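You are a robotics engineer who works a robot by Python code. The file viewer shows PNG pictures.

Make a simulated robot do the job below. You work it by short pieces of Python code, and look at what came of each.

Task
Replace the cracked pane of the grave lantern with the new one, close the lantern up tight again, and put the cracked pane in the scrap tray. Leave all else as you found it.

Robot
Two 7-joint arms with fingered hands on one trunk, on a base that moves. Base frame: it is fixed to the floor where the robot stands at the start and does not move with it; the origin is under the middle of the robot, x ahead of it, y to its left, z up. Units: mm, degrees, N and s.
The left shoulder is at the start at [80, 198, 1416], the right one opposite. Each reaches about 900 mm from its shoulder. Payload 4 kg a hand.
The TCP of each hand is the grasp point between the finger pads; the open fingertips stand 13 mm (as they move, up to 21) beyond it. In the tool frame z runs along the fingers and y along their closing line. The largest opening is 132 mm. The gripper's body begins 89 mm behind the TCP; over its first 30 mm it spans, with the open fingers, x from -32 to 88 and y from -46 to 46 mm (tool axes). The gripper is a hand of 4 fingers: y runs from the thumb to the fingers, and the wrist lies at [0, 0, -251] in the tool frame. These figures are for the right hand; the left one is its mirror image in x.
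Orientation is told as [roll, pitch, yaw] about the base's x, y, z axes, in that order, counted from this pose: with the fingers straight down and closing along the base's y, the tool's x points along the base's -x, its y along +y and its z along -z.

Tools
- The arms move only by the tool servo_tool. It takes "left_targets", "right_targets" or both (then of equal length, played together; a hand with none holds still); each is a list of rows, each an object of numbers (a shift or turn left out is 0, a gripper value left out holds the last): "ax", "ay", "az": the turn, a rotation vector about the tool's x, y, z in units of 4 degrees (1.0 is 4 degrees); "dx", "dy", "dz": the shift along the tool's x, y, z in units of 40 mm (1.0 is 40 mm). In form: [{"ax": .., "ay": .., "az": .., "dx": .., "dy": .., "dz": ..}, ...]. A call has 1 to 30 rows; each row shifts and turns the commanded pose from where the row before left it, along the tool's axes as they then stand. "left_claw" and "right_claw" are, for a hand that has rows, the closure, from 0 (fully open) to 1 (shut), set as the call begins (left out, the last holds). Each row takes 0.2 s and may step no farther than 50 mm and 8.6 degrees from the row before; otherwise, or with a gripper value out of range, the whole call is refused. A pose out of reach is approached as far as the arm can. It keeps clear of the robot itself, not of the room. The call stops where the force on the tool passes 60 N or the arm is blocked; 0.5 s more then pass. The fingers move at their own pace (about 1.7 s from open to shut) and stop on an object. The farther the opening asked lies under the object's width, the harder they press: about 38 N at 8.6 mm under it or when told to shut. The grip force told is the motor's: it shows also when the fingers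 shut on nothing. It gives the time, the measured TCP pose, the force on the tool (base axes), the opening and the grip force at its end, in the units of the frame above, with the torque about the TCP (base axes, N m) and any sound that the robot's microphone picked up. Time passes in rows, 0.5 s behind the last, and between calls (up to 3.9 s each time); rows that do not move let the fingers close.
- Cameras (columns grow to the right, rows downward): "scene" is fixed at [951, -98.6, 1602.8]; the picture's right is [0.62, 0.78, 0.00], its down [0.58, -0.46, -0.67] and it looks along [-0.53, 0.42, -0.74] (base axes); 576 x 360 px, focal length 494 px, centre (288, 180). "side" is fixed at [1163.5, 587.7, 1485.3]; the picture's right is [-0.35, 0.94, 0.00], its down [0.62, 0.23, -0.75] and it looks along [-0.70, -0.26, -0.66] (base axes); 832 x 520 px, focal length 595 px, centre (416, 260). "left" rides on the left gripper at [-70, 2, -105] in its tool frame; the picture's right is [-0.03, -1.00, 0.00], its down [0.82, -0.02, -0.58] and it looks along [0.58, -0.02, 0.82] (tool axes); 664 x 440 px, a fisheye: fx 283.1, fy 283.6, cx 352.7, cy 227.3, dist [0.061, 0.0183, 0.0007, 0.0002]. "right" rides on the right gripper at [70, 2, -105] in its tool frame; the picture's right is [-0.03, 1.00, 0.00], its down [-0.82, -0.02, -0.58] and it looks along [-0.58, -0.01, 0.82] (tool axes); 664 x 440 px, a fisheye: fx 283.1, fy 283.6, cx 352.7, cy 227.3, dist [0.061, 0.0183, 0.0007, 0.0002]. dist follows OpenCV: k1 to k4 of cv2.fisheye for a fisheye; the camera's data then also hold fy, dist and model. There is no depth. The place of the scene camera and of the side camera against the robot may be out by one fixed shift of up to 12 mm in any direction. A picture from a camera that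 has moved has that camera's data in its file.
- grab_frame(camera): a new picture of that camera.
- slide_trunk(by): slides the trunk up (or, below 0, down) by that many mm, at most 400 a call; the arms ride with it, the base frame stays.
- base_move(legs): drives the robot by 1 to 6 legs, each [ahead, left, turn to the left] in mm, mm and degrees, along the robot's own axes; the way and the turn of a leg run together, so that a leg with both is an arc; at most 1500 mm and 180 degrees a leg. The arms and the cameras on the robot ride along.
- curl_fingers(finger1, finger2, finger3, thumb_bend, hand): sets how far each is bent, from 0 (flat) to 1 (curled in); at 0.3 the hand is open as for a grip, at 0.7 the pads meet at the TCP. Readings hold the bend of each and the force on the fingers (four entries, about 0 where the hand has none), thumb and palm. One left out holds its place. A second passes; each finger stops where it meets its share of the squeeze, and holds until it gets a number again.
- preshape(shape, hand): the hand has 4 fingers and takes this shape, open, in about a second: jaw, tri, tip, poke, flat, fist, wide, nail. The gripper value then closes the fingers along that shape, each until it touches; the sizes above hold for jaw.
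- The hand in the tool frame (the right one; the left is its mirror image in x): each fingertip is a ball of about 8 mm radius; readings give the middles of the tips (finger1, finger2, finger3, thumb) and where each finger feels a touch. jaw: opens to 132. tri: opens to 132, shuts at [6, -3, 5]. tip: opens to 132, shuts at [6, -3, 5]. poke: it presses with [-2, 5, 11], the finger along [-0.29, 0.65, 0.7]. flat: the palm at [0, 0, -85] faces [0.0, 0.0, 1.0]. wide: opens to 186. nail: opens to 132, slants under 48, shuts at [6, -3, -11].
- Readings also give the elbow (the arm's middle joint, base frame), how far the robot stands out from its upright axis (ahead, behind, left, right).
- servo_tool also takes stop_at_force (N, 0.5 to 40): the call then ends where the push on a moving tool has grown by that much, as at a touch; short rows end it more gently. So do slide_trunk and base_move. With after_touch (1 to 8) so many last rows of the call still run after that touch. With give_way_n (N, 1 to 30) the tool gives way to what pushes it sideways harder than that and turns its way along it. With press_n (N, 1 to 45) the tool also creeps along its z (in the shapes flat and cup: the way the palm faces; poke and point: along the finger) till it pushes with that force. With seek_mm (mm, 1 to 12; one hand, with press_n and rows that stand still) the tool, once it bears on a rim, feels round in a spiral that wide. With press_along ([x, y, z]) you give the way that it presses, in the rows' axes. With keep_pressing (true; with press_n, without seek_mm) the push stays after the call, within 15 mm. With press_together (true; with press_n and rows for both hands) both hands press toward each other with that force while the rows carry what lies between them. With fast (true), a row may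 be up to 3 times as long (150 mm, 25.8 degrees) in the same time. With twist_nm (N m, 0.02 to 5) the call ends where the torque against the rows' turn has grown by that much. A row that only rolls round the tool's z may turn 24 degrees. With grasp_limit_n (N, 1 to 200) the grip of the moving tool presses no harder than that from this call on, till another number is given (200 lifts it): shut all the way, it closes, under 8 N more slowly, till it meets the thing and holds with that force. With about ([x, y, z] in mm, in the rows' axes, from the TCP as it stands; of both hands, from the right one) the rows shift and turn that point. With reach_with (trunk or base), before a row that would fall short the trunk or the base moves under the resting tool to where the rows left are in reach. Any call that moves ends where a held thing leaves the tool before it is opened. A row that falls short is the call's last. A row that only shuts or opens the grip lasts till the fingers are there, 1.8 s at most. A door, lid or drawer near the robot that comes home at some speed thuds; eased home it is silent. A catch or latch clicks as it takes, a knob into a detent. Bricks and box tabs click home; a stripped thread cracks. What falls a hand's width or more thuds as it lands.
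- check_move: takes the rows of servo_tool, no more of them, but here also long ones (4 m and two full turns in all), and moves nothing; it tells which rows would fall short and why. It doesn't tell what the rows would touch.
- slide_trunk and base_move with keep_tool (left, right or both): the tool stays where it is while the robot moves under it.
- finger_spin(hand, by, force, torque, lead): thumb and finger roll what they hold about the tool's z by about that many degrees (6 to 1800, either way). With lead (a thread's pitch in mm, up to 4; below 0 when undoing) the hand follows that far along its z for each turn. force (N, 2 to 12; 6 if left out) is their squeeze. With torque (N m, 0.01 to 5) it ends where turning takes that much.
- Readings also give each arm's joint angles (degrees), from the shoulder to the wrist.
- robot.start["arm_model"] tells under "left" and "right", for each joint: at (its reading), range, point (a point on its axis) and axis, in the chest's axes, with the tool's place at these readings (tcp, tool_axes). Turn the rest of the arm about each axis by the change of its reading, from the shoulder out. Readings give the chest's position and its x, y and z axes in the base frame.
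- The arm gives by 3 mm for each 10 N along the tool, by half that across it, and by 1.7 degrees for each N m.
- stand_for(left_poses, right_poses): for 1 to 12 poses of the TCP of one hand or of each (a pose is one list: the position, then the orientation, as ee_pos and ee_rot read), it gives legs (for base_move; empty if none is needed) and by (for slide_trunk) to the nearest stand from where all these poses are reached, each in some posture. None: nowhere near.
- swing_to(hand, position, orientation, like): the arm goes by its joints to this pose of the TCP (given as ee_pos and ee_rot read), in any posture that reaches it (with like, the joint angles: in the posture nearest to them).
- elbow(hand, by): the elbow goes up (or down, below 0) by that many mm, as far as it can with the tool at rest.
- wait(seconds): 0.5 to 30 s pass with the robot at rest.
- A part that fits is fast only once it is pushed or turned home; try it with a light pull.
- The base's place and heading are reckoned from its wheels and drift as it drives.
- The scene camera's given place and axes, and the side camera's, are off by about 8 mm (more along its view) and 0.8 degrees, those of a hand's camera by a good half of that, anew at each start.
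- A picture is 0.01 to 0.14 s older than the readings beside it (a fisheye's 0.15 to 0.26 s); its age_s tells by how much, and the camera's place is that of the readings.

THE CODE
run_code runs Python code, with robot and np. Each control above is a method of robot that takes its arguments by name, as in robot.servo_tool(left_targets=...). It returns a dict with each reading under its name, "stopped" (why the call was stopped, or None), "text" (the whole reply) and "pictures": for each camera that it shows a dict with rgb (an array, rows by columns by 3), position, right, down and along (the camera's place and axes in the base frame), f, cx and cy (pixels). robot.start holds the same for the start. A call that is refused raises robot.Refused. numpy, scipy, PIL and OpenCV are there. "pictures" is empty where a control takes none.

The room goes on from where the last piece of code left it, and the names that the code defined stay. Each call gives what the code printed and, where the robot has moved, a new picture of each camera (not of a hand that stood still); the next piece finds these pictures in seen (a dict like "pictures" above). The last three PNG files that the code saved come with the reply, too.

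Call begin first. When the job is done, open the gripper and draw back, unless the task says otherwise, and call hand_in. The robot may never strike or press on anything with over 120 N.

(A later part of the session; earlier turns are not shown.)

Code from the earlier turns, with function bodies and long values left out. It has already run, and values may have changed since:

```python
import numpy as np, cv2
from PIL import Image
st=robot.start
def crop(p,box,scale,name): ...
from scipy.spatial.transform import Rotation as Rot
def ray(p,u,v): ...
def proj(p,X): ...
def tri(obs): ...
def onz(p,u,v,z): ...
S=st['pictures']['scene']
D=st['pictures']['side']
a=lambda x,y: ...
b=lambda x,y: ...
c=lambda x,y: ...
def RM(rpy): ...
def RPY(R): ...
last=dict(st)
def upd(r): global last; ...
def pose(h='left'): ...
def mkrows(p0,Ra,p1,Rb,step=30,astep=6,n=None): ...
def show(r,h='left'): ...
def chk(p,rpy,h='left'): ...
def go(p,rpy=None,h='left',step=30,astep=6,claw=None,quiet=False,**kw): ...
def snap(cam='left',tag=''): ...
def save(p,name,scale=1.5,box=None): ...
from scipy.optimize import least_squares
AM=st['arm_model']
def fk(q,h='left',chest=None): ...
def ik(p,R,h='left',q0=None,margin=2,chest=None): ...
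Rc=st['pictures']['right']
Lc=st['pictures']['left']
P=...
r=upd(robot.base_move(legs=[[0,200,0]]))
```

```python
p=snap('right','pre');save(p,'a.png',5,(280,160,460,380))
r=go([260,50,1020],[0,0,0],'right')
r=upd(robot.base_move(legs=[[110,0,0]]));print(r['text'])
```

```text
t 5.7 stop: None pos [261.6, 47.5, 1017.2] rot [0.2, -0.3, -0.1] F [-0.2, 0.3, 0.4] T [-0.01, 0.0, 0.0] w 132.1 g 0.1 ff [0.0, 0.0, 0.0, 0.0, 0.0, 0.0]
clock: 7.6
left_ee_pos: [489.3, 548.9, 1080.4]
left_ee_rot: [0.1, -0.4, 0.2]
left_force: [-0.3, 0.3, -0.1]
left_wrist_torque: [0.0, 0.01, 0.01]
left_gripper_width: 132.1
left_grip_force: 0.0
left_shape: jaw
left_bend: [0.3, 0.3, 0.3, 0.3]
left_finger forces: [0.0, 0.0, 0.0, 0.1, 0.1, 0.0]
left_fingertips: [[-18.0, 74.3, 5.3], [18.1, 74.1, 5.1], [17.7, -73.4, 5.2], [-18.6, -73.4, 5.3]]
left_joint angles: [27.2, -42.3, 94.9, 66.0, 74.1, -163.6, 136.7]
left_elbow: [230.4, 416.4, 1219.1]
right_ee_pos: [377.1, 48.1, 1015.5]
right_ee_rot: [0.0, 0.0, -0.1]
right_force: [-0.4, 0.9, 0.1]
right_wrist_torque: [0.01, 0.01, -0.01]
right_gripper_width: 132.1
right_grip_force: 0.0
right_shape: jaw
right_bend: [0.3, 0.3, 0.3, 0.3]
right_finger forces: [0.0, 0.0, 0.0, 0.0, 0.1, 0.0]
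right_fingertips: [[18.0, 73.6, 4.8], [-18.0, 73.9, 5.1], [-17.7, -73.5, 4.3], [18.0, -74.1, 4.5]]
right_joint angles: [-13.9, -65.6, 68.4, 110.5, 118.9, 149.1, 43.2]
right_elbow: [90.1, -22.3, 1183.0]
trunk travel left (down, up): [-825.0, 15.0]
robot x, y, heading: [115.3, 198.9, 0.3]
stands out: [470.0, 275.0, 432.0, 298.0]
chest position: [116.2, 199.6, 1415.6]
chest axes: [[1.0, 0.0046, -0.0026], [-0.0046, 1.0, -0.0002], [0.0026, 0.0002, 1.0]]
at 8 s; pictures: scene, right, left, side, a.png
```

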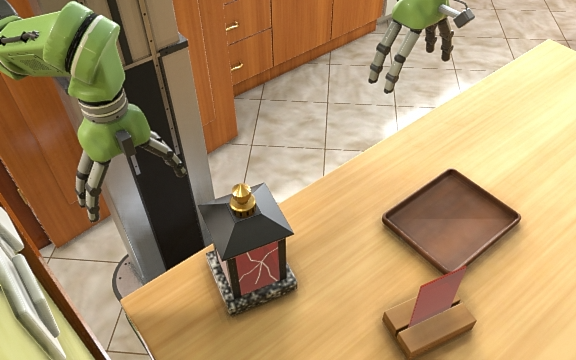

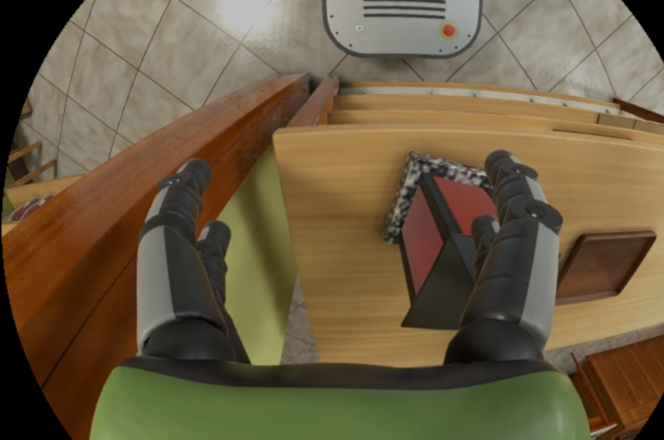

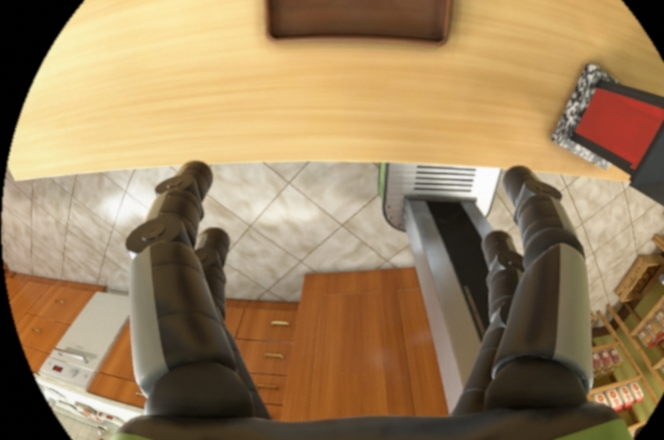

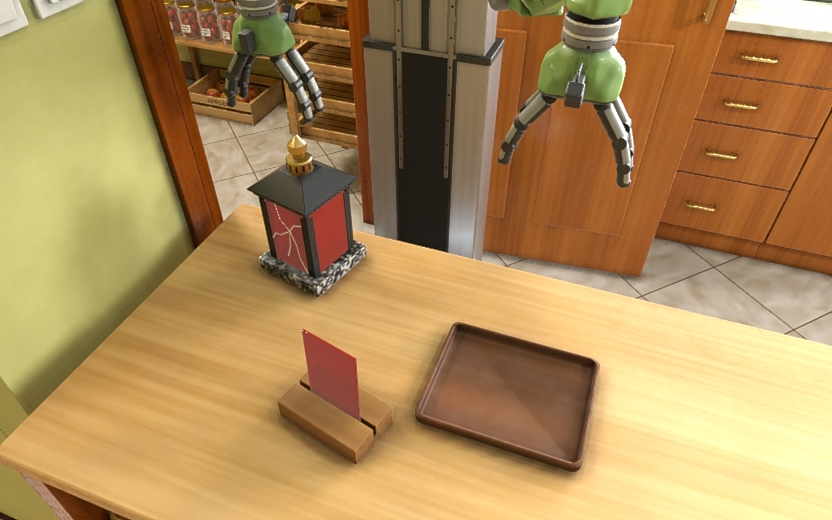

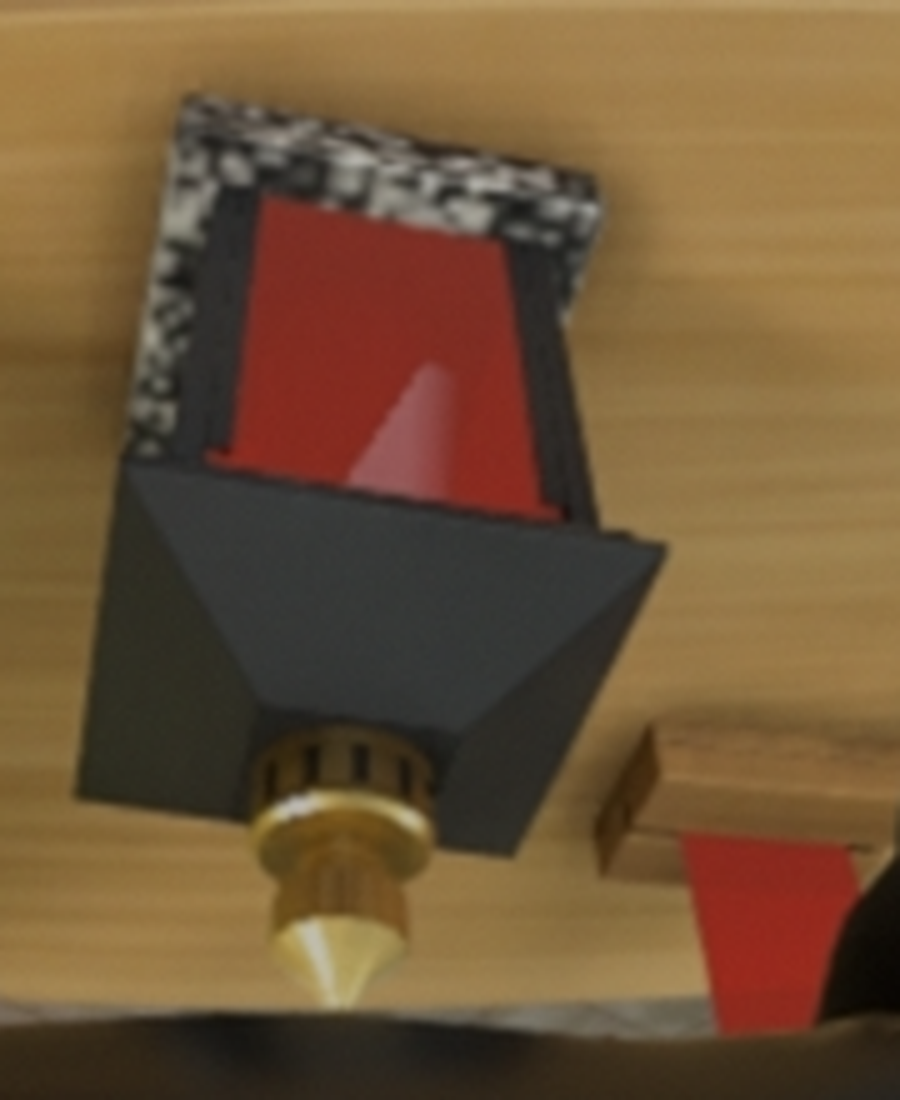

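```python
r=go([600,420,1100],[0,0,0]);v0=snap('left','v0')
r=go([640,170,1100],[0,0,-14]);robot.wait(seconds=0.5);v1=snap('left','v1');save(v1,'a.png')
r=go([600,140,1100],[0,0,-60]);robot.wait(seconds=0.5);v2=snap('left','v2');save(v2,'b.png')
r=go([540,130,1105],[0,0,-104]);robot.wait(seconds=0.5);v3=snap('left','v3');save(v3,'c.png')
print(last['left_joint angles'])
```

```text
t 9.9 stop: None pos [600.2, 420.6, 1097.3] rot [0.0, 0.2, 0.2] F [0.2, -0.1, -0.9] T [0.0, 0.02, -0.01] w 132.1 g 0.0 ff [0.0, 0.0, 0.0, 0.0, 0.0, 0.0]
t 12.3 stop: None pos [638.0, 170.3, 1102.9] rot [0.2, -0.4, -13.9] F [-0.1, 0.0, 0.1] T [-0.03, 0.0, 0.0] w 132.1 g 0.1 ff [0.0, 0.0, 0.1, 0.0, 0.0, 0.0]
t 14.9 stop: None pos [597.6, 139.8, 1099.7] rot [0.1, 0.0, -60.4] F [0.5, -0.6, -0.5] T [0.01, 0.0, 0.01] w 132.1 g 0.1 ff [0.0, 0.0, 0.0, 0.1, 0.0, 0.0]
t 17.5 stop: None pos [540.4, 128.4, 1106.4] rot [-0.1, -0.1, -104.0] F [-0.3, 0.4, -0.5] T [0.01, 0.01, -0.01] w 132.1 g 0.2 ff [0.0, 0.0, 0.0, 0.1, 0.1, 0.0]
[-37.7, -7.8, 86.9, 36.8, 67.4, -156.4, 90.8]
at 18 s; pictures: scene, left, side, a.png, b.png, c.png
```

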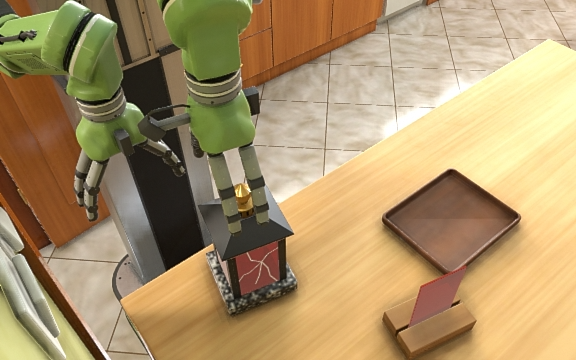

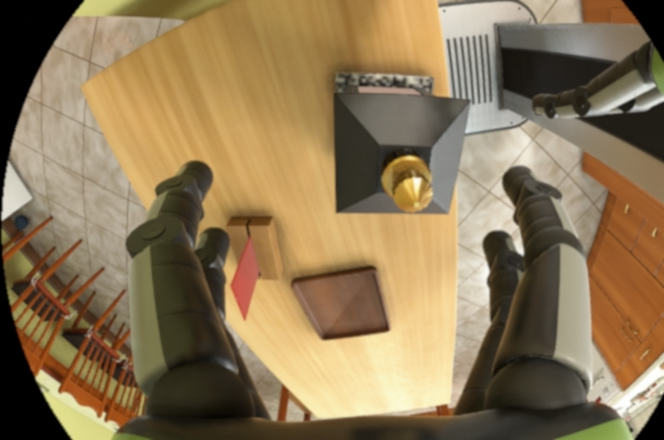

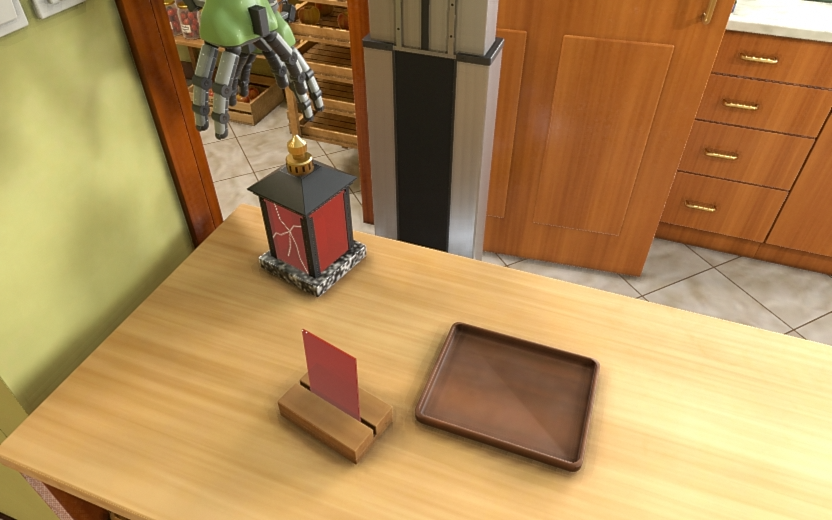

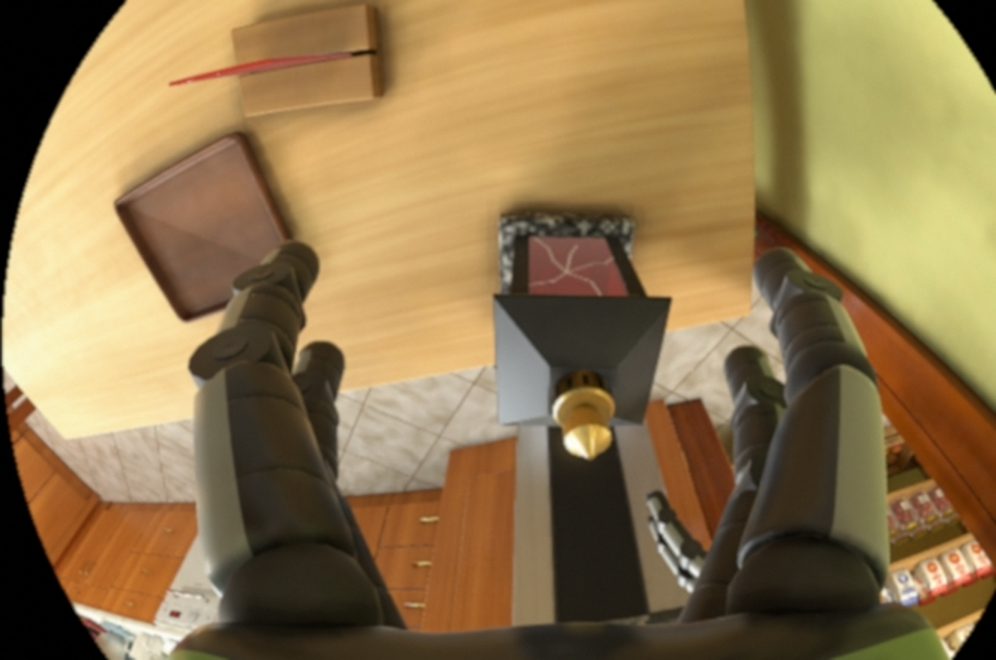

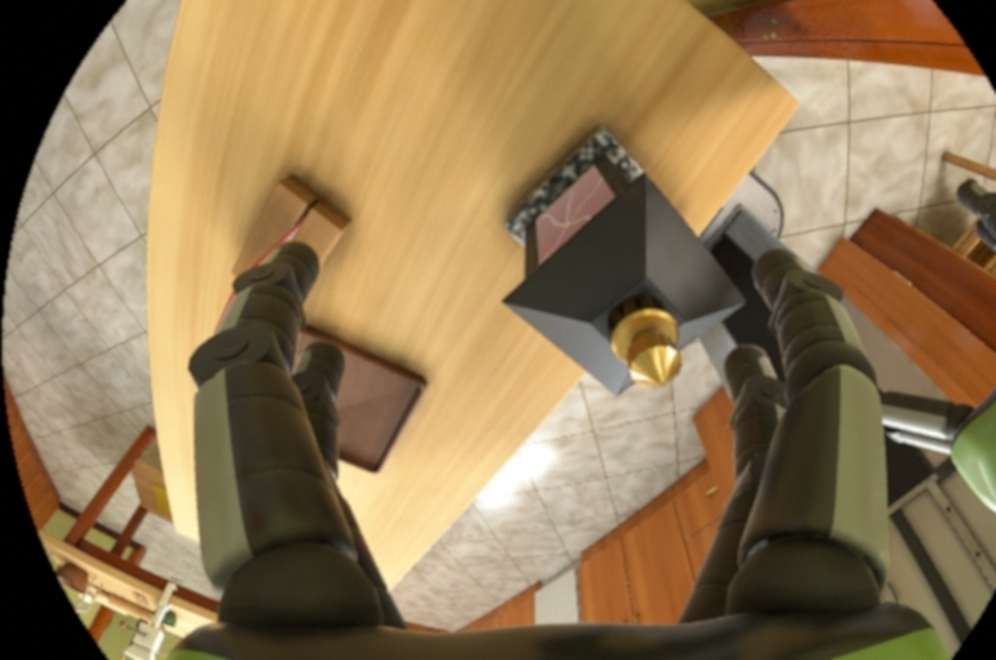

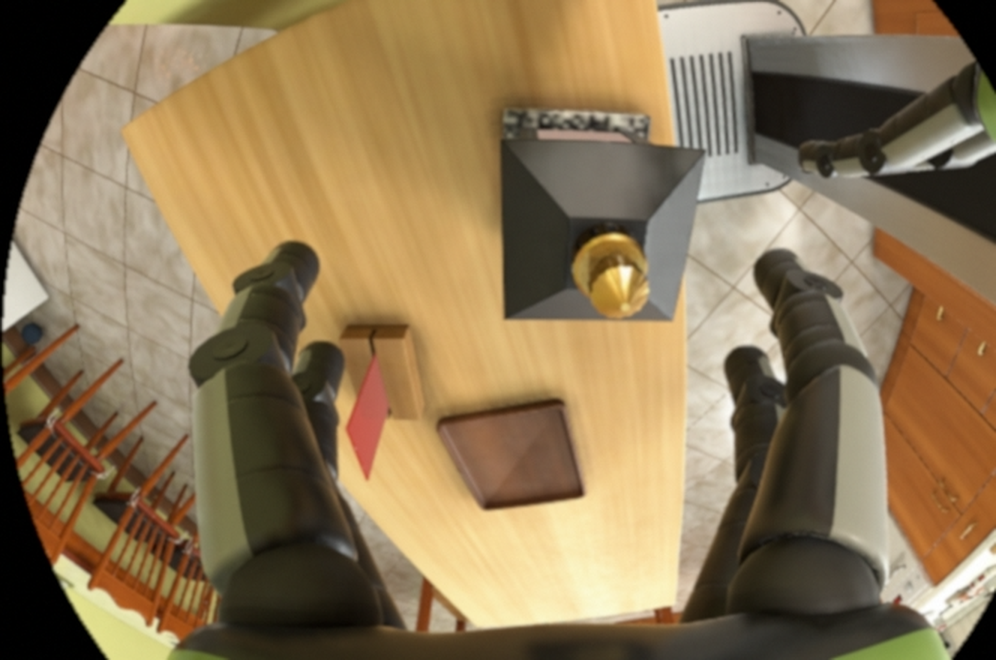

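```python
r=go([560,200,1100],[0,0,-150]);robot.wait(seconds=0.5);v4=snap('left','v4');save(v4,'a.png')
r=go([540,230,1100],[0,0,-194]);robot.wait(seconds=0.5);v5=snap('left','v5');save(v5,'b.png')
print(last['left_joint angles'])
r=go([680,330,1080],[0,0,-194]);robot.wait(seconds=0.5);v6=snap('left','v6');save(v6,'c.png')
print(last['left_joint angles'])
```

```text
t 20.0 stop: None pos [560.8, 200.5, 1100.3] rot [-0.1, -0.2, -150.0] F [-0.3, -0.6, 0.4] T [-0.03, 0.0, -0.04] w 132.1 g 0.1 ff [0.0, 0.0, 0.1, 0.0, 0.0, 0.0]
t 22.5 stop: None pos [539.6, 232.0, 1100.3] rot [0.0, 0.2, 166.2] F [0.0, 0.4, 1.0] T [0.03, -0.01, -0.03] w 132.1 g 0.1 ff [0.0, 0.0, 0.1, 0.1, 0.1, 0.0]
[-25.9, -24.8, 91.6, 51.9, 75.1, -165.0, -3.0]
t 25.3 stop: None pos [681.2, 325.5, 1080.9] rot [-0.1, 0.1, 165.7] F [0.1, 1.0, -0.6] T [0.01, 0.06, 0.0] w 132.1 g 0.0 ff [0.0, 0.0, 0.0, 0.1, 0.0, 0.0]
[-8.6, 7.8, 67.9, 35.9, 57.6, -145.0, -38.1]
at 26 s; pictures: scene, left, side, a.png, b.png, c.png
```

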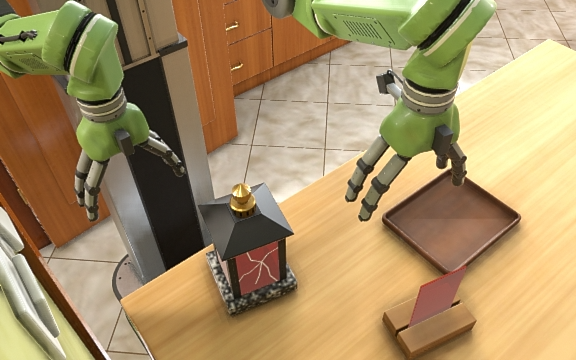

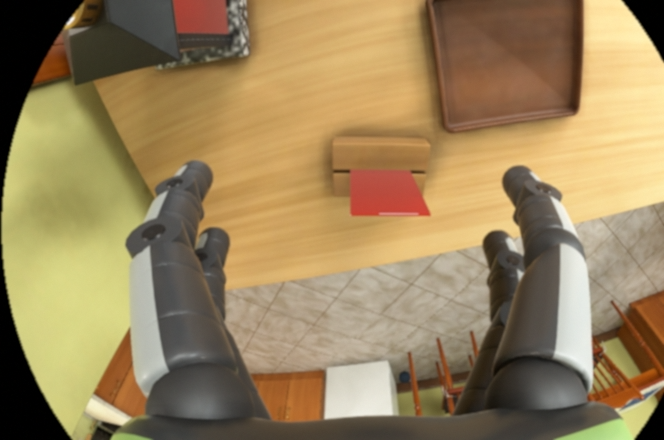

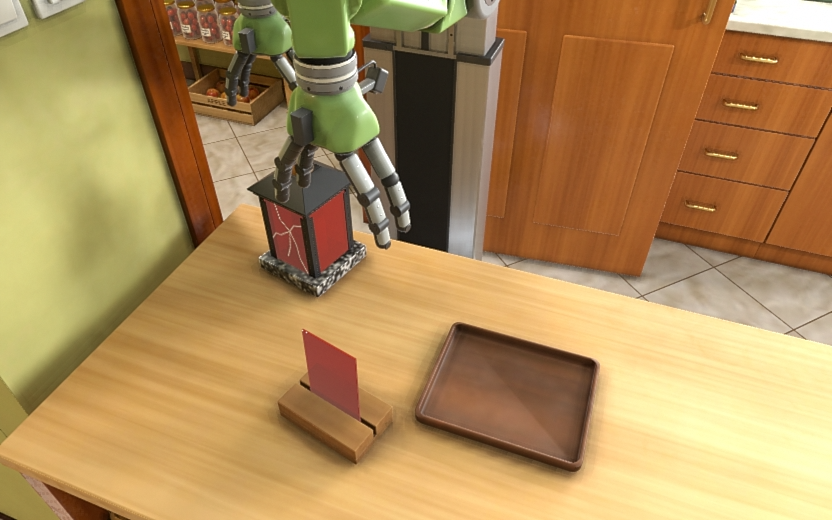

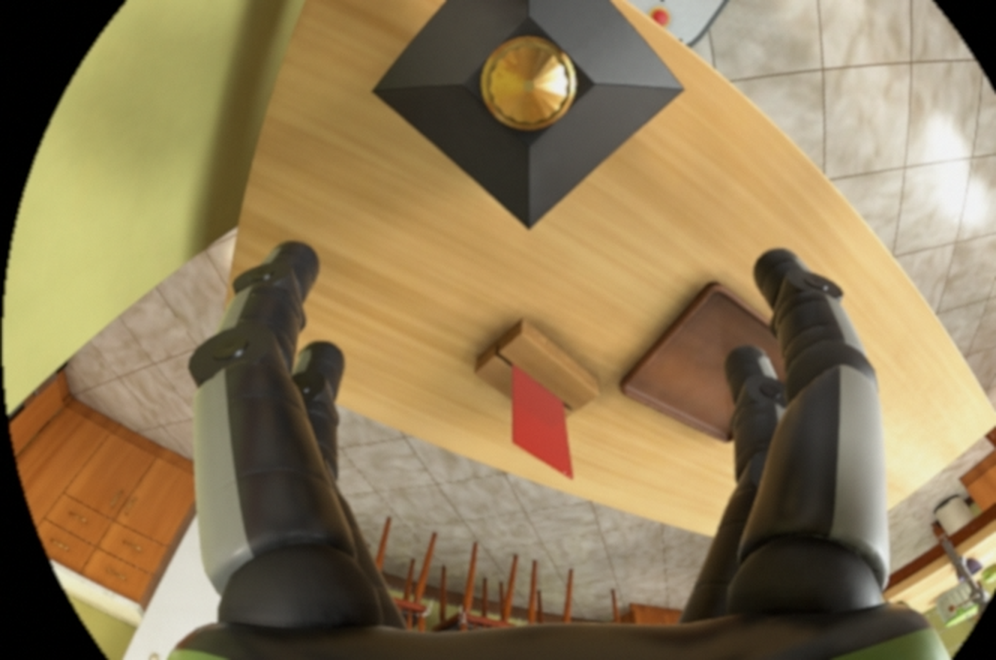

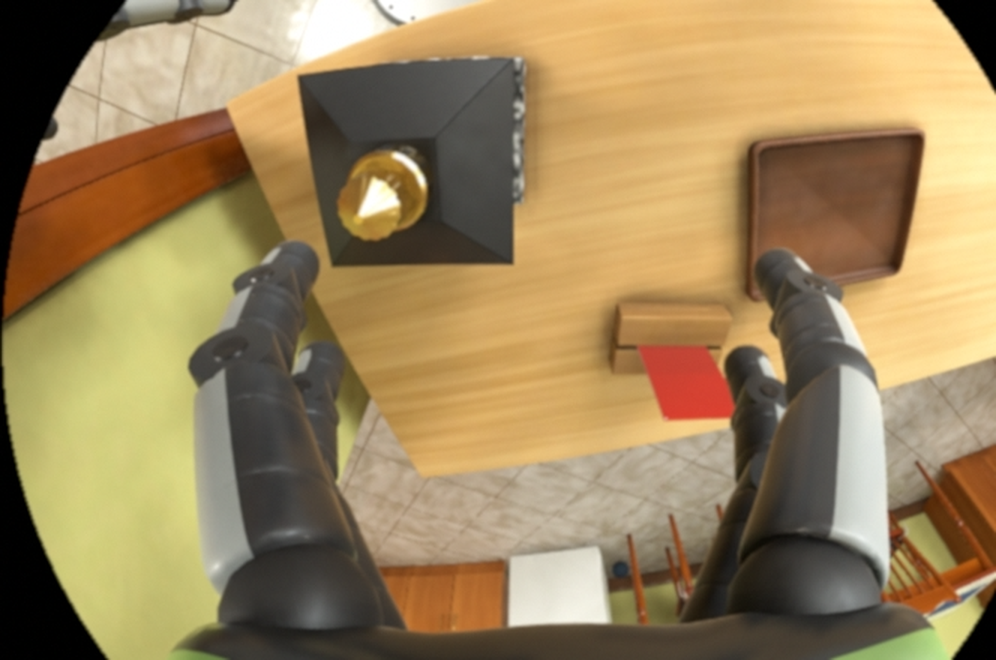

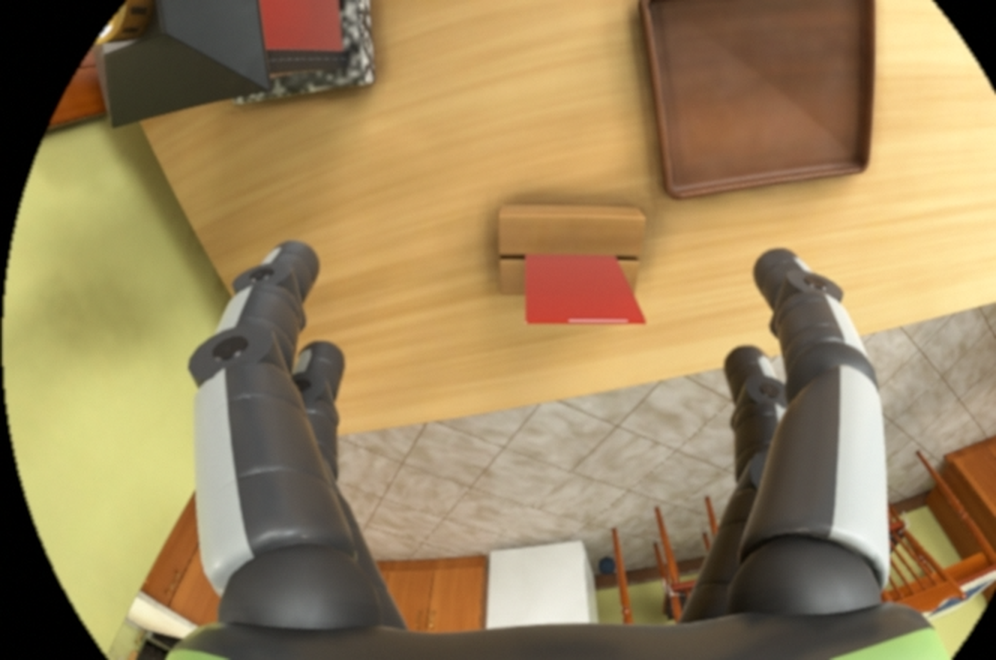

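```python
def corr(p,x):
    # x: 6-vector shift (mm) & rotation (deg) in camera axes
    C=np.array([p['right'],p['down'],p['along']]).T
    U,_,Vt=np.linalg.svd(C);C=U@Vt
    q=dict(p);q['position']=np.array(p['position'])+C@x[:3]
    C2=C@Rot.from_rotvec(np.radians(x[3:6])).as_matrix()
    q['right'],q['down'],q['along']=C2.T;return q
obs=[(v1,dict(B=(495,294),A=(671,298),C=(497,424),D=(643,425),PR=(169,84))),
(v2,dict(A=(645,173),B=(502,301),C=(618,395),D=(745,304),TC=(799,102))),
(v3,dict(A=(501,139),D=(705,149),B=(504,319),C=(674,321),PR=(368,480),PL=(346,428),TF=(122,131))),
(v4,dict(B=(529,230),A=(372,91),C=(685,89),PL=(513,441),PR=(573,479))),
(v5,dict(D=(298,76),C=(514,58),A=(331,266),B=(514,264),PL=(664,419),TC=(227,105),TF=(422,477))),
(v6,dict(A=(112,127),B=(270,90),PL=(527,323),PR=(647,323)))]
names=['A','B','C','D','PL','PR']
X0={n:tri([(v,o[n][0]/1.5,o[n][1]/1.5) for v,o in obs if n in o]) for n in names}
for n in names: print(n,X0[n])
def res(z):
    x=z[:6];X=dict(zip(names,z[6:].reshape(-1,3)));out=[]
    for v,o in obs:
        q=corr(v,x)
        for n in o:
            if n in X: out+=list(proj(q,X[n])[0]-np.array(o[n])/1.5)
    return np.r_[out,x[:3]/4*0.7,x[3:]/0.5*0.7]
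s=least_squares(res,np.r_[np.zeros(6),np.concatenate([X0[n][0] for n in names])])
np.set_printoptions(precision=2)
print(s.x[:6]);print(s.x[6:].reshape(-1,3));print(s.fun, np.sqrt(np.mean(s.fun**2)))
for v,o in obs: print(v['tR'].T@(v['position']-v['tp']))
```

```text
A (array([551.3,  92.6, 963. ]), [3.0, 1.5, 2.6, 2.5, 2.5, 1.4])
B (array([578.7, 210. , 962.6]), [4.7, 1.4, 2.5, 2.7, 3.6, 1.3])
C (array([460.3, 238.1, 961.9]), [2.6, 2.4, 2.4, 2.1, 3.5])
D (array([435. , 119.6, 964.5]), [3.4, 1.5, 1.9, 3.3])
PL (array([760.6, 306.3, 947.6]), [1.2, 1.2, 1.2, 1.7])
PR (array([779.6, 386.1, 946.1]), [3.1, 2.2, 2.4, 1.6])
[-2.72  1.61  0.67 -0.08 -0.24  0.56]
[[551.94  94.61 967.46]
 [580.51 209.53 967.22]
 [464.74 237.96 967.45]
 [437.95 122.78 969.26]
 [761.42 301.49 950.95]
 [779.64 380.   951.57]]
[-1.18  0.74  0.54  0.79  1.09  0.68 -0.36  0.21 -0.41  0.39  0.83 -0.31  0.72 -0.3  -0.08  0.24  1.25 -1.58 -0.57  0.38 -0.24  1.39 -0.66 -0.07
 -1.02 -0.03 -0.39 -0.13  0.21  0.06 -0.82 -0.1  -0.53  0.12 -0.5  -0.03 -0.41  0.06 -0.52 -0.6  -0.04 -0.27  0.75 -0.65  1.22 -0.45  0.1  -0.23
  0.11  0.02  0.39 -0.2   0.16 -0.03  0.06 -0.1   0.13  0.01 -0.48  0.28  0.12 -0.12 -0.34  0.79] 0.571351191805871
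[ -69.8     0.56 -104.21]
[ -69.99    3.33 -105.49]
[ -69.31    2.42 -105.18]
[ -69.6     0.72 -105.76]
[ -68.53    3.74 -106.34]
[ -70.53    2.98 -104.03]
at 26 s; pictures: none, as the robot has not moved
```

```python
calL=s.x[:6].copy();X=dict(zip(names,s.x[6:].reshape(-1,3)))
def tile(items,name):
    ims=[]
    for p,box,sc in items:
        im=Image.fromarray(np.asarray(p['rgb']).astype(np.uint8)).crop(box);ims.append(im.resize((int(im.width*sc),int(im.height*sc)),Image.BICUBIC))
    W=sum(i.width for i in ims);H=max(i.height for i in ims);o=Image.new('RGB',(W,H));x=0
    for i in ims:o.paste(i,(x,0));x+=i.width
    o.save(name)
tile([(v4,(310,15,395,100),7),(v5,(215,85,300,170),7)],'a.png')
tile([(v1,(355,235,425,315),8),(v3,(370,140,445,220),8)],'b.png')
save(v6,'c.png',5,(30,0,260,95))
```

```text
at 26 s; pictures: a.png, b.png, c.png
```

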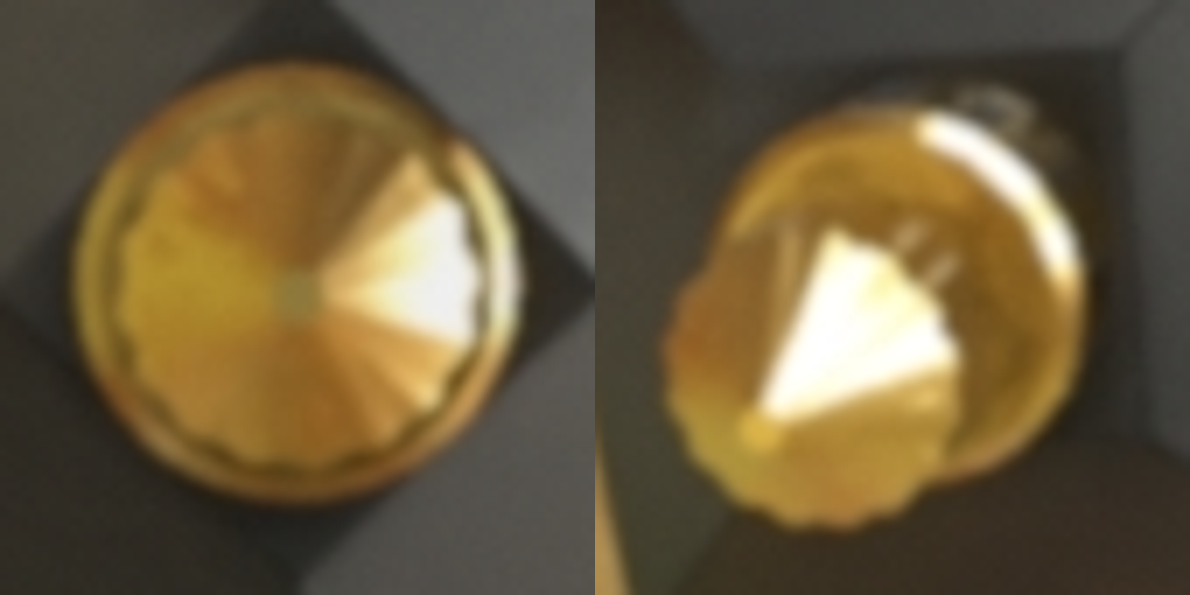

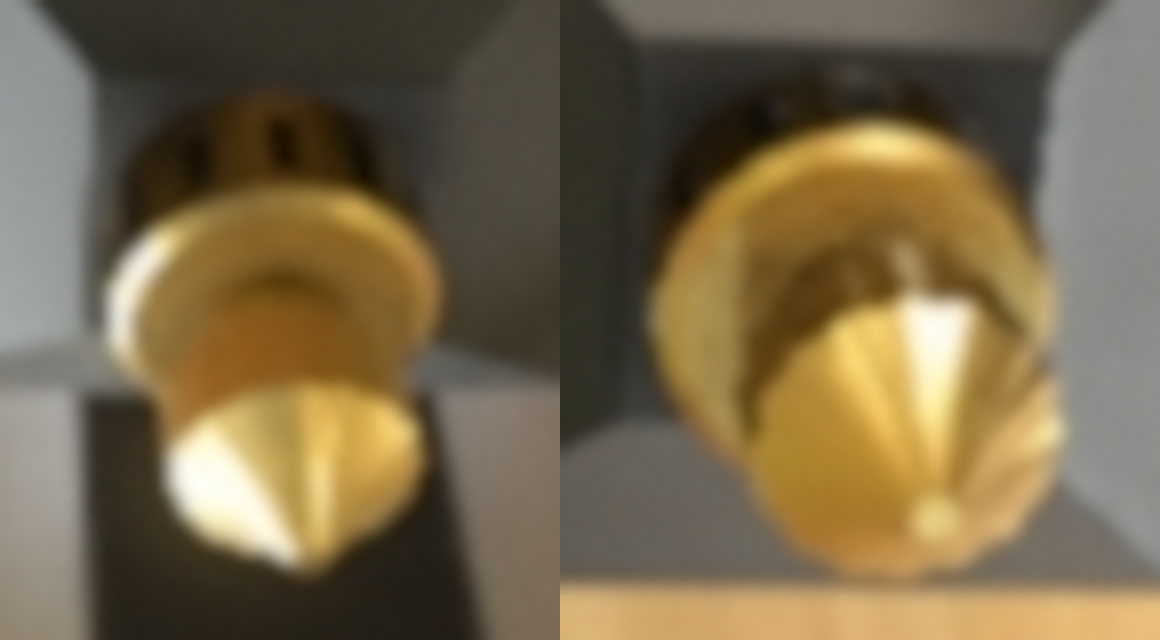

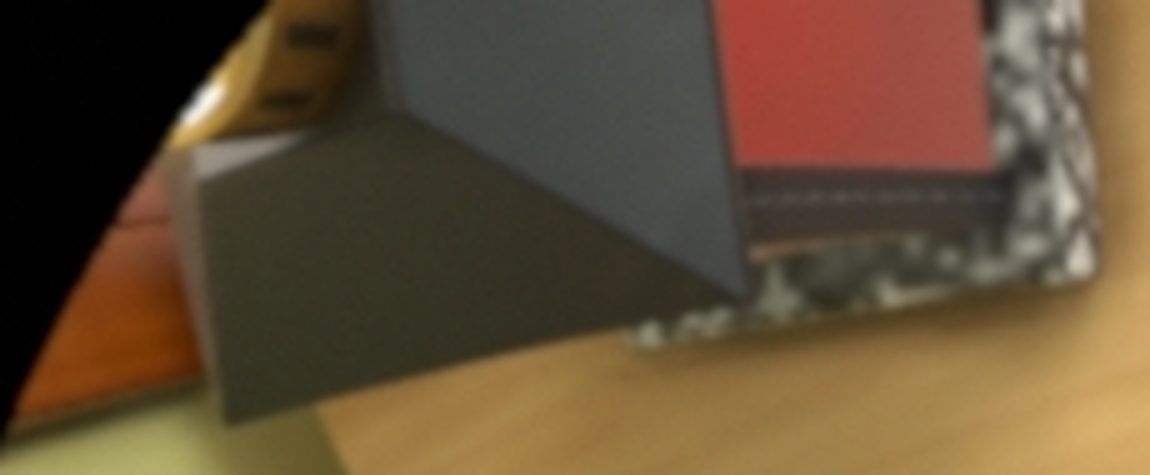

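```python
cl=lambda v:corr(v,calL)
T,e=tri([(cl(v4),310+298/7,15+297/7),(cl(v5),215+(762-595)/7,85+430/7),(cl(v3),370+373/8,140+518/8),(cl(v1),355+312/8,235+562/8)]);print(T,e)
X['T']=T
TC,e=tri([(cl(v2),799/1.5,102/1.5),(cl(v5),227/1.5,105/1.5)]);print(TC,e)
TF,e=tri([(cl(v3),122/1.5,131/1.5),(cl(v5),422/1.5,477/1.5)]);print(TF,e)
def fitfix(P,ob):
    def f(x):
        q=corr(P,x);return np.r_[np.concatenate([proj(q,X[n])[0]-np.array(o[1:]) for n,o in ob.items()]),x[:3]/10*.7,x[3:]/0.8*.7]
    s=least_squares(f,np.zeros(6));print(s.x,s.fun);return s.x
calS=fitfix(S,dict(T=a(365,120),A=a(255,572),B=a(683,410),C=a(503,105),D=a(108,243),PL=(S,370+229/4.5,155+591/4.5),PR=(S,370+434/4.5,155+499/4.5)))
calD=fitfix(D,dict(T=b(365,85),A=b(97,378),B=b(417,520),C=b(703,317),PL=c(234,103),PR=c(528,266)))
Sc=corr(S,calS);Dc=corr(D,calD)
def overlay(p,curves,name,box,sc,ret=False):
    im=Image.fromarray(np.asarray(p['rgb']).astype(np.uint8)).crop(box);im=np.array(im.resize((int(im.width*sc),int(im.height*sc)),Image.BICUBIC))
    cols=[(0,255,0),(0,255,255),(255,0,255),(0,80,255),(255,255,255)]
    for i,cv_ in enumerate(curves):
        uv=(proj(p,cv_)-np.array(box[:2]))*sc-0.5
        if len(uv)==1: cv2.circle(im,tuple(int(round(t)) for t in uv[0]),3,cols[i%5],-1)
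        else: cv2.polylines(im,[np.round(uv*16).astype(np.int32)],False,cols[i%5],1,cv2.LINE_AA,4)
    if ret: return im
    Image.fromarray(im).save(name)
def circ(c,r,z): t=np.linspace(0,2*np.pi,60);return np.c_[c[0]+r*np.cos(t),c[1]+r*np.sin(t),np.full(60,z)]
def hcat(ims,name):
    H=max(i.shape[0] for i in ims);Image.fromarray(np.hstack([np.pad(i,((0,H-i.shape[0]),(0,0),(0,0))) for i in ims])).save(name)
cv=[circ(T,13,T[2]-13),circ(T,13,T[2]-24),circ(T,19,T[2]-36),circ(T,18,T[2]-53)]
hcat([overlay(Dc,cv,'',(275,128,325,185),12,1),overlay(cl(v1),cv,'',(355,235,425,315),8,1)],'a.png')
hcat([overlay(cl(v4),cv,'',(310,15,395,100),7,1),overlay(cl(v3),cv,'',(370,140,445,220),8,1)],'b.png')
```

```text
[ 508.44  165.8  1050.7 ] [0.8, 0.6, 0.3, 0.3]
[408.91 -46.29 802.89] [0.1, 0.1]
[963.96 -39.06 811.69] [0.6, 0.6]
[ 4.24 -5.69 24.42  0.52 -0.15  0.46] [-0.27 -0.8  -0.13  0.58  0.55  0.54  0.63  0.14  0.07 -0.27  0.35  0.01 -1.08 -0.22  0.3  -0.4   1.71  0.45 -0.13  0.41]
[ 5.76  1.3  -2.4  -0.05  0.03 -0.47] [-0.09 -0.65 -0.02 -0.27 -0.01  1.23  0.01 -0.05  0.21  0.11 -0.08 -0.32  0.4   0.09 -0.17 -0.04  0.03 -0.41]
at 26 s; pictures: a.png, b.png
```

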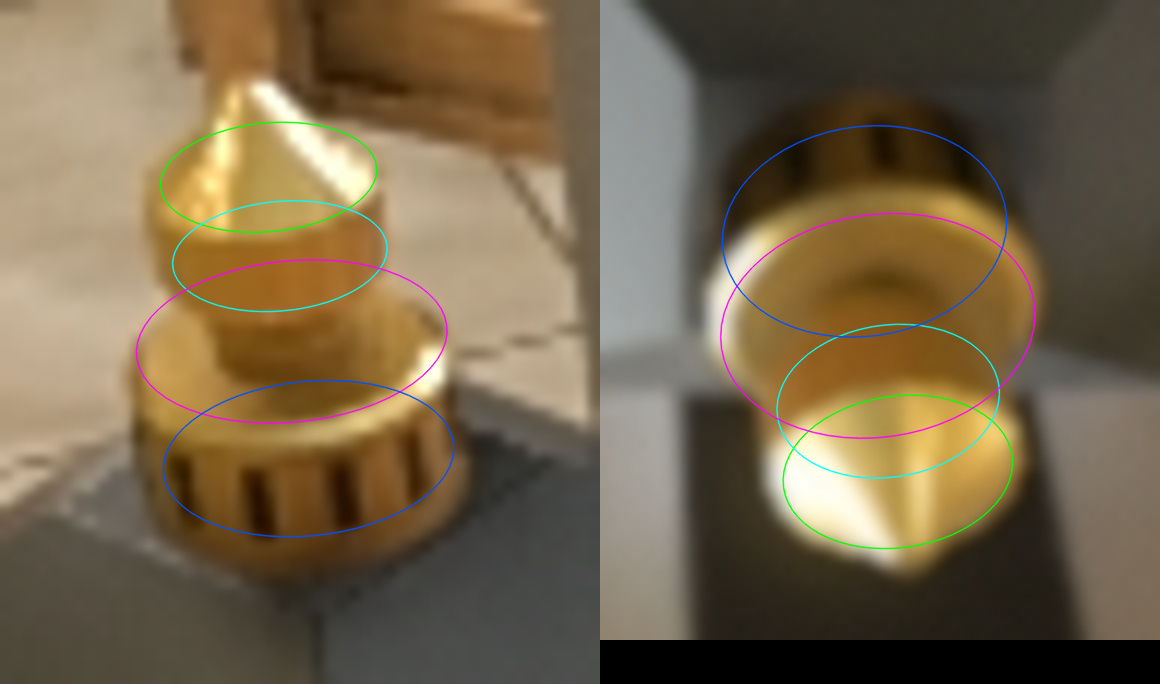

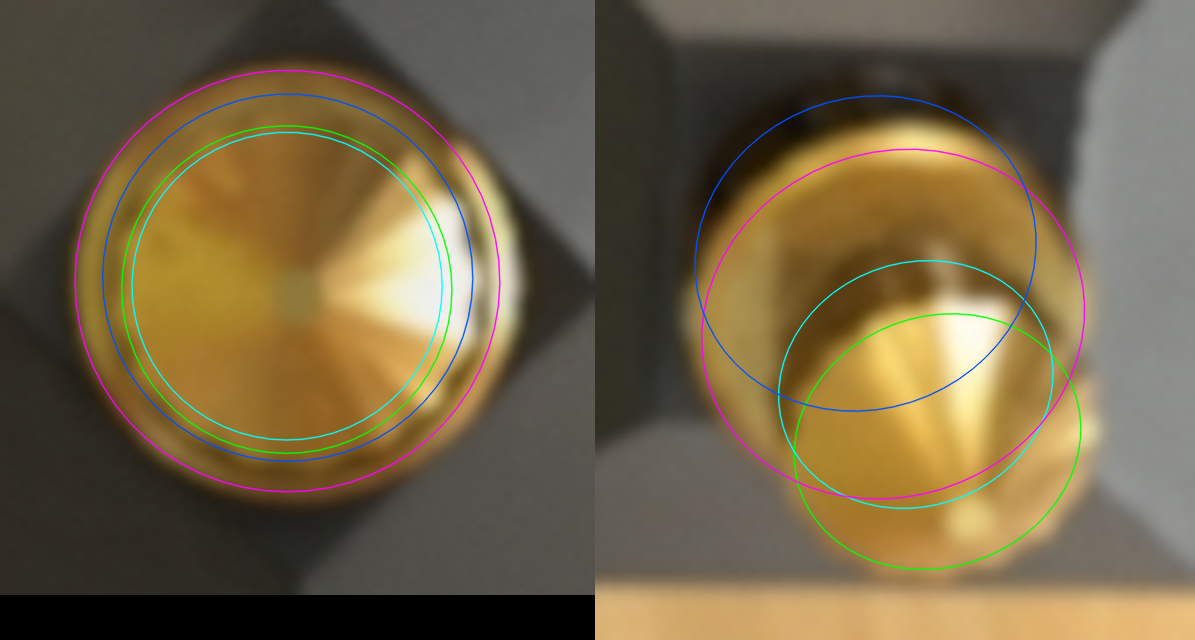

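```python
r=go([600,260,1095],[0,0,-104])
r=upd(robot.preshape(shape='tip',hand='left'));print(r['left_fingertips'],r['left_bend'],r['left_gripper_width'])
def claw(c,h='left',n=1,**kw):
    r=upd(robot.servo_tool(**{h+'_targets':[{}]*n,h+'_claw':c},**kw));return r
for c_ in [0.6,0.79]:
    r=claw(c_);print(c_,r['left_fingertips'],r['left_bend'],r['left_gripper_width'])
v7=snap('left','tip28');save(v7,'a.png')
```

```text
t 30.0 stop: None pos [597.5, 263.6, 1094.3] rot [0.1, 0.0, -103.7] F [-0.2, 0.6, 1.0] T [0.03, 0.04, 0.02] w 132.1 g 0.1 ff [0.0, 0.0, 0.0, 0.0, 0.0, 0.0]
[[-18.0, 74.3, 5.3], [18.1, 74.1, 5.1], [17.7, -73.4, 5.2], [-18.6, -73.4, 5.3]] [0.3, 0.3, 0.3, 0.3] 132.1
0.6 [[-18.0, 33.6, 5.5], [17.7, 33.7, 4.7], [18.0, -33.5, 5.2], [-18.1, -33.7, 5.1]] [0.54, 0.54, 0.54, 0.54] 52.6
0.79 [[-18.4, 21.6, 4.5], [18.0, 21.5, 4.5], [17.6, -21.5, 6.0], [-18.2, -21.7, 4.6]] [0.62, 0.62, 0.62, 0.62] 28.4
at 34 s; pictures: scene, left, side, a.png
```

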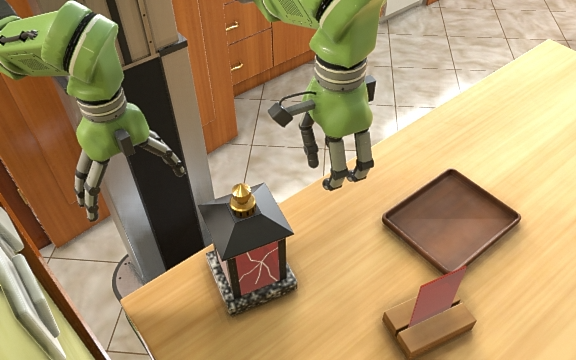

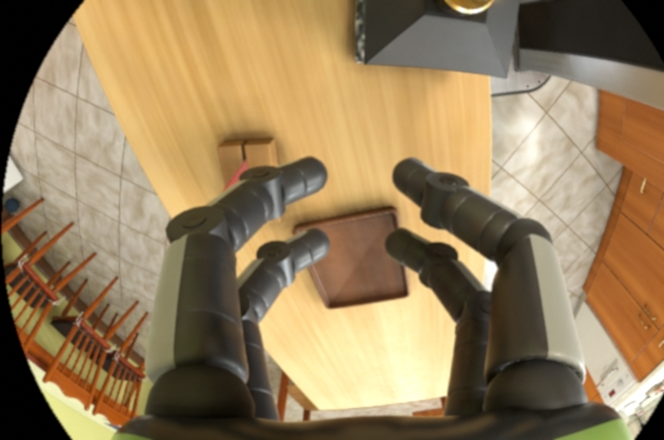

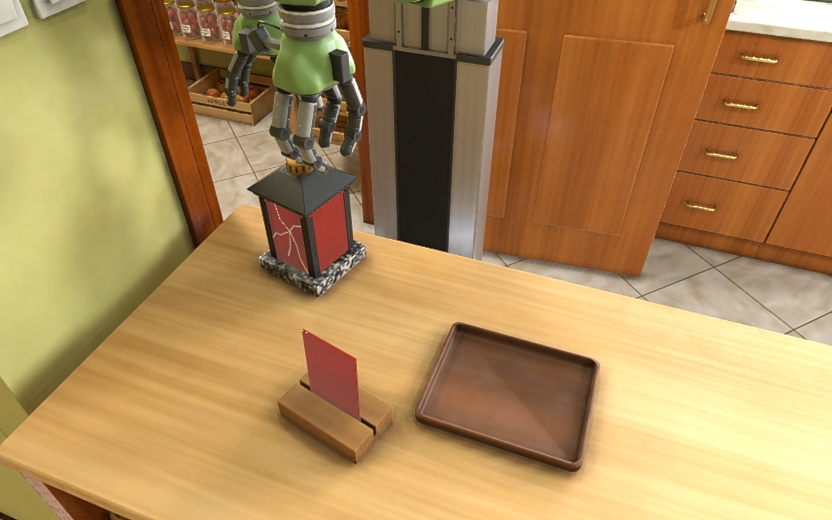

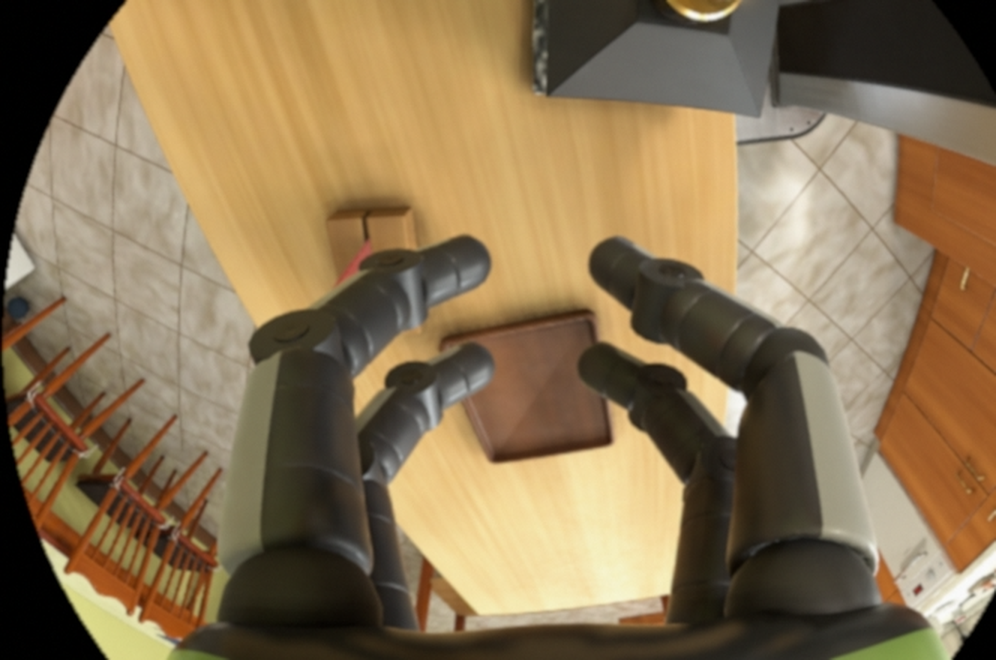

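```python
print(last['left_shape'])
r=claw(1.0);print(r['left_shape'],r['left_fingertips'],r['left_bend'],r['left_gripper_width'],r['left_finger forces'],r['left_grip_force'])
v8=snap('left','tipshut');save(v8,'a.png')
r=upd(robot.preshape(shape='nail',hand='left'));print(r['text'][:700])
for c_ in [0.7,0.79,1.0]:
    r=claw(c_);print(c_,r['left_fingertips'],r['left_bend'],r['left_gripper_width'])
v9=snap('left','nailshut');save(v9,'b.png')
r=upd(robot.preshape(shape='tip',hand='left'))
```

```text
tip
tip [[-18.0, 6.4, 6.1], [18.3, 7.8, 4.6], [18.4, -5.1, 5.4], [-18.3, -4.8, 6.4]] [0.7, 0.7, 0.71, 0.7] 0.1 [0.1, 0.1, 0.0, 0.1, 0.0, 0.0] 33.0
clock: 37.2
left_ee_pos: [597.5, 263.7, 1094.2]
left_ee_rot: [0.1, 0.0, -103.7]
left_force: [0.2, 1.4, 0.1]
left_wrist_torque: [0.03, -0.02, 0.01]
left_gripper_width: 121.1
left_grip_force: 0.0
left_shape: nail
left_bend: [0.34, 0.35, 0.35, 0.33]
left_finger forces: [0.0, 0.0, 0.0, 0.1, 0.1, 0.1]
left_fingertips: [[-17.2, 66.8, 8.1], [18.8, 64.9, 7.9], [18.4, -64.3, 9.6], [-17.7, -70.6, 5.6]]
left_joint angles: [-18.4, -12.9, 93.1, 34.2, 63.5, -152.0, 68.0]
left_elbow: [319.5, 354.1, 1253.3]
right_ee_pos: [375.9, 47.5, 1017.0]
right_ee_rot: [0.1, -0.1, -0.1]
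right_force: [-0.1, 0.2, -0.4]
right_wrist_torque: [-0.01, -0.01, -0.02]
right_gripper_width: 132.1
right_grip_force: 0.0
right_shape: 
0.7 [[-18.4, 27.8, -11.1], [17.9, 26.4, -12.0], [18.1, -26.7, -11.9], [-18.0, -26.8, -10.5]] [0.62, 0.63, 0.62, 0.47] 37.8
0.79 [[-18.2, 17.8, -12.0], [17.8, 18.9, -12.8], [18.7, -17.9, -11.9], [-19.0, -20.0, -11.0]] [0.7, 0.7, 0.7, 0.51] 22.7
1.0 [[-18.6, 3.9, -11.6], [16.8, 5.2, -11.3], [18.3, -4.6, -11.2], [-18.7, -6.4, -11.8]] [0.76, 0.75, 0.76, 0.87] 0.0
at 43 s; pictures: scene, left, side, a.png, b.png
```

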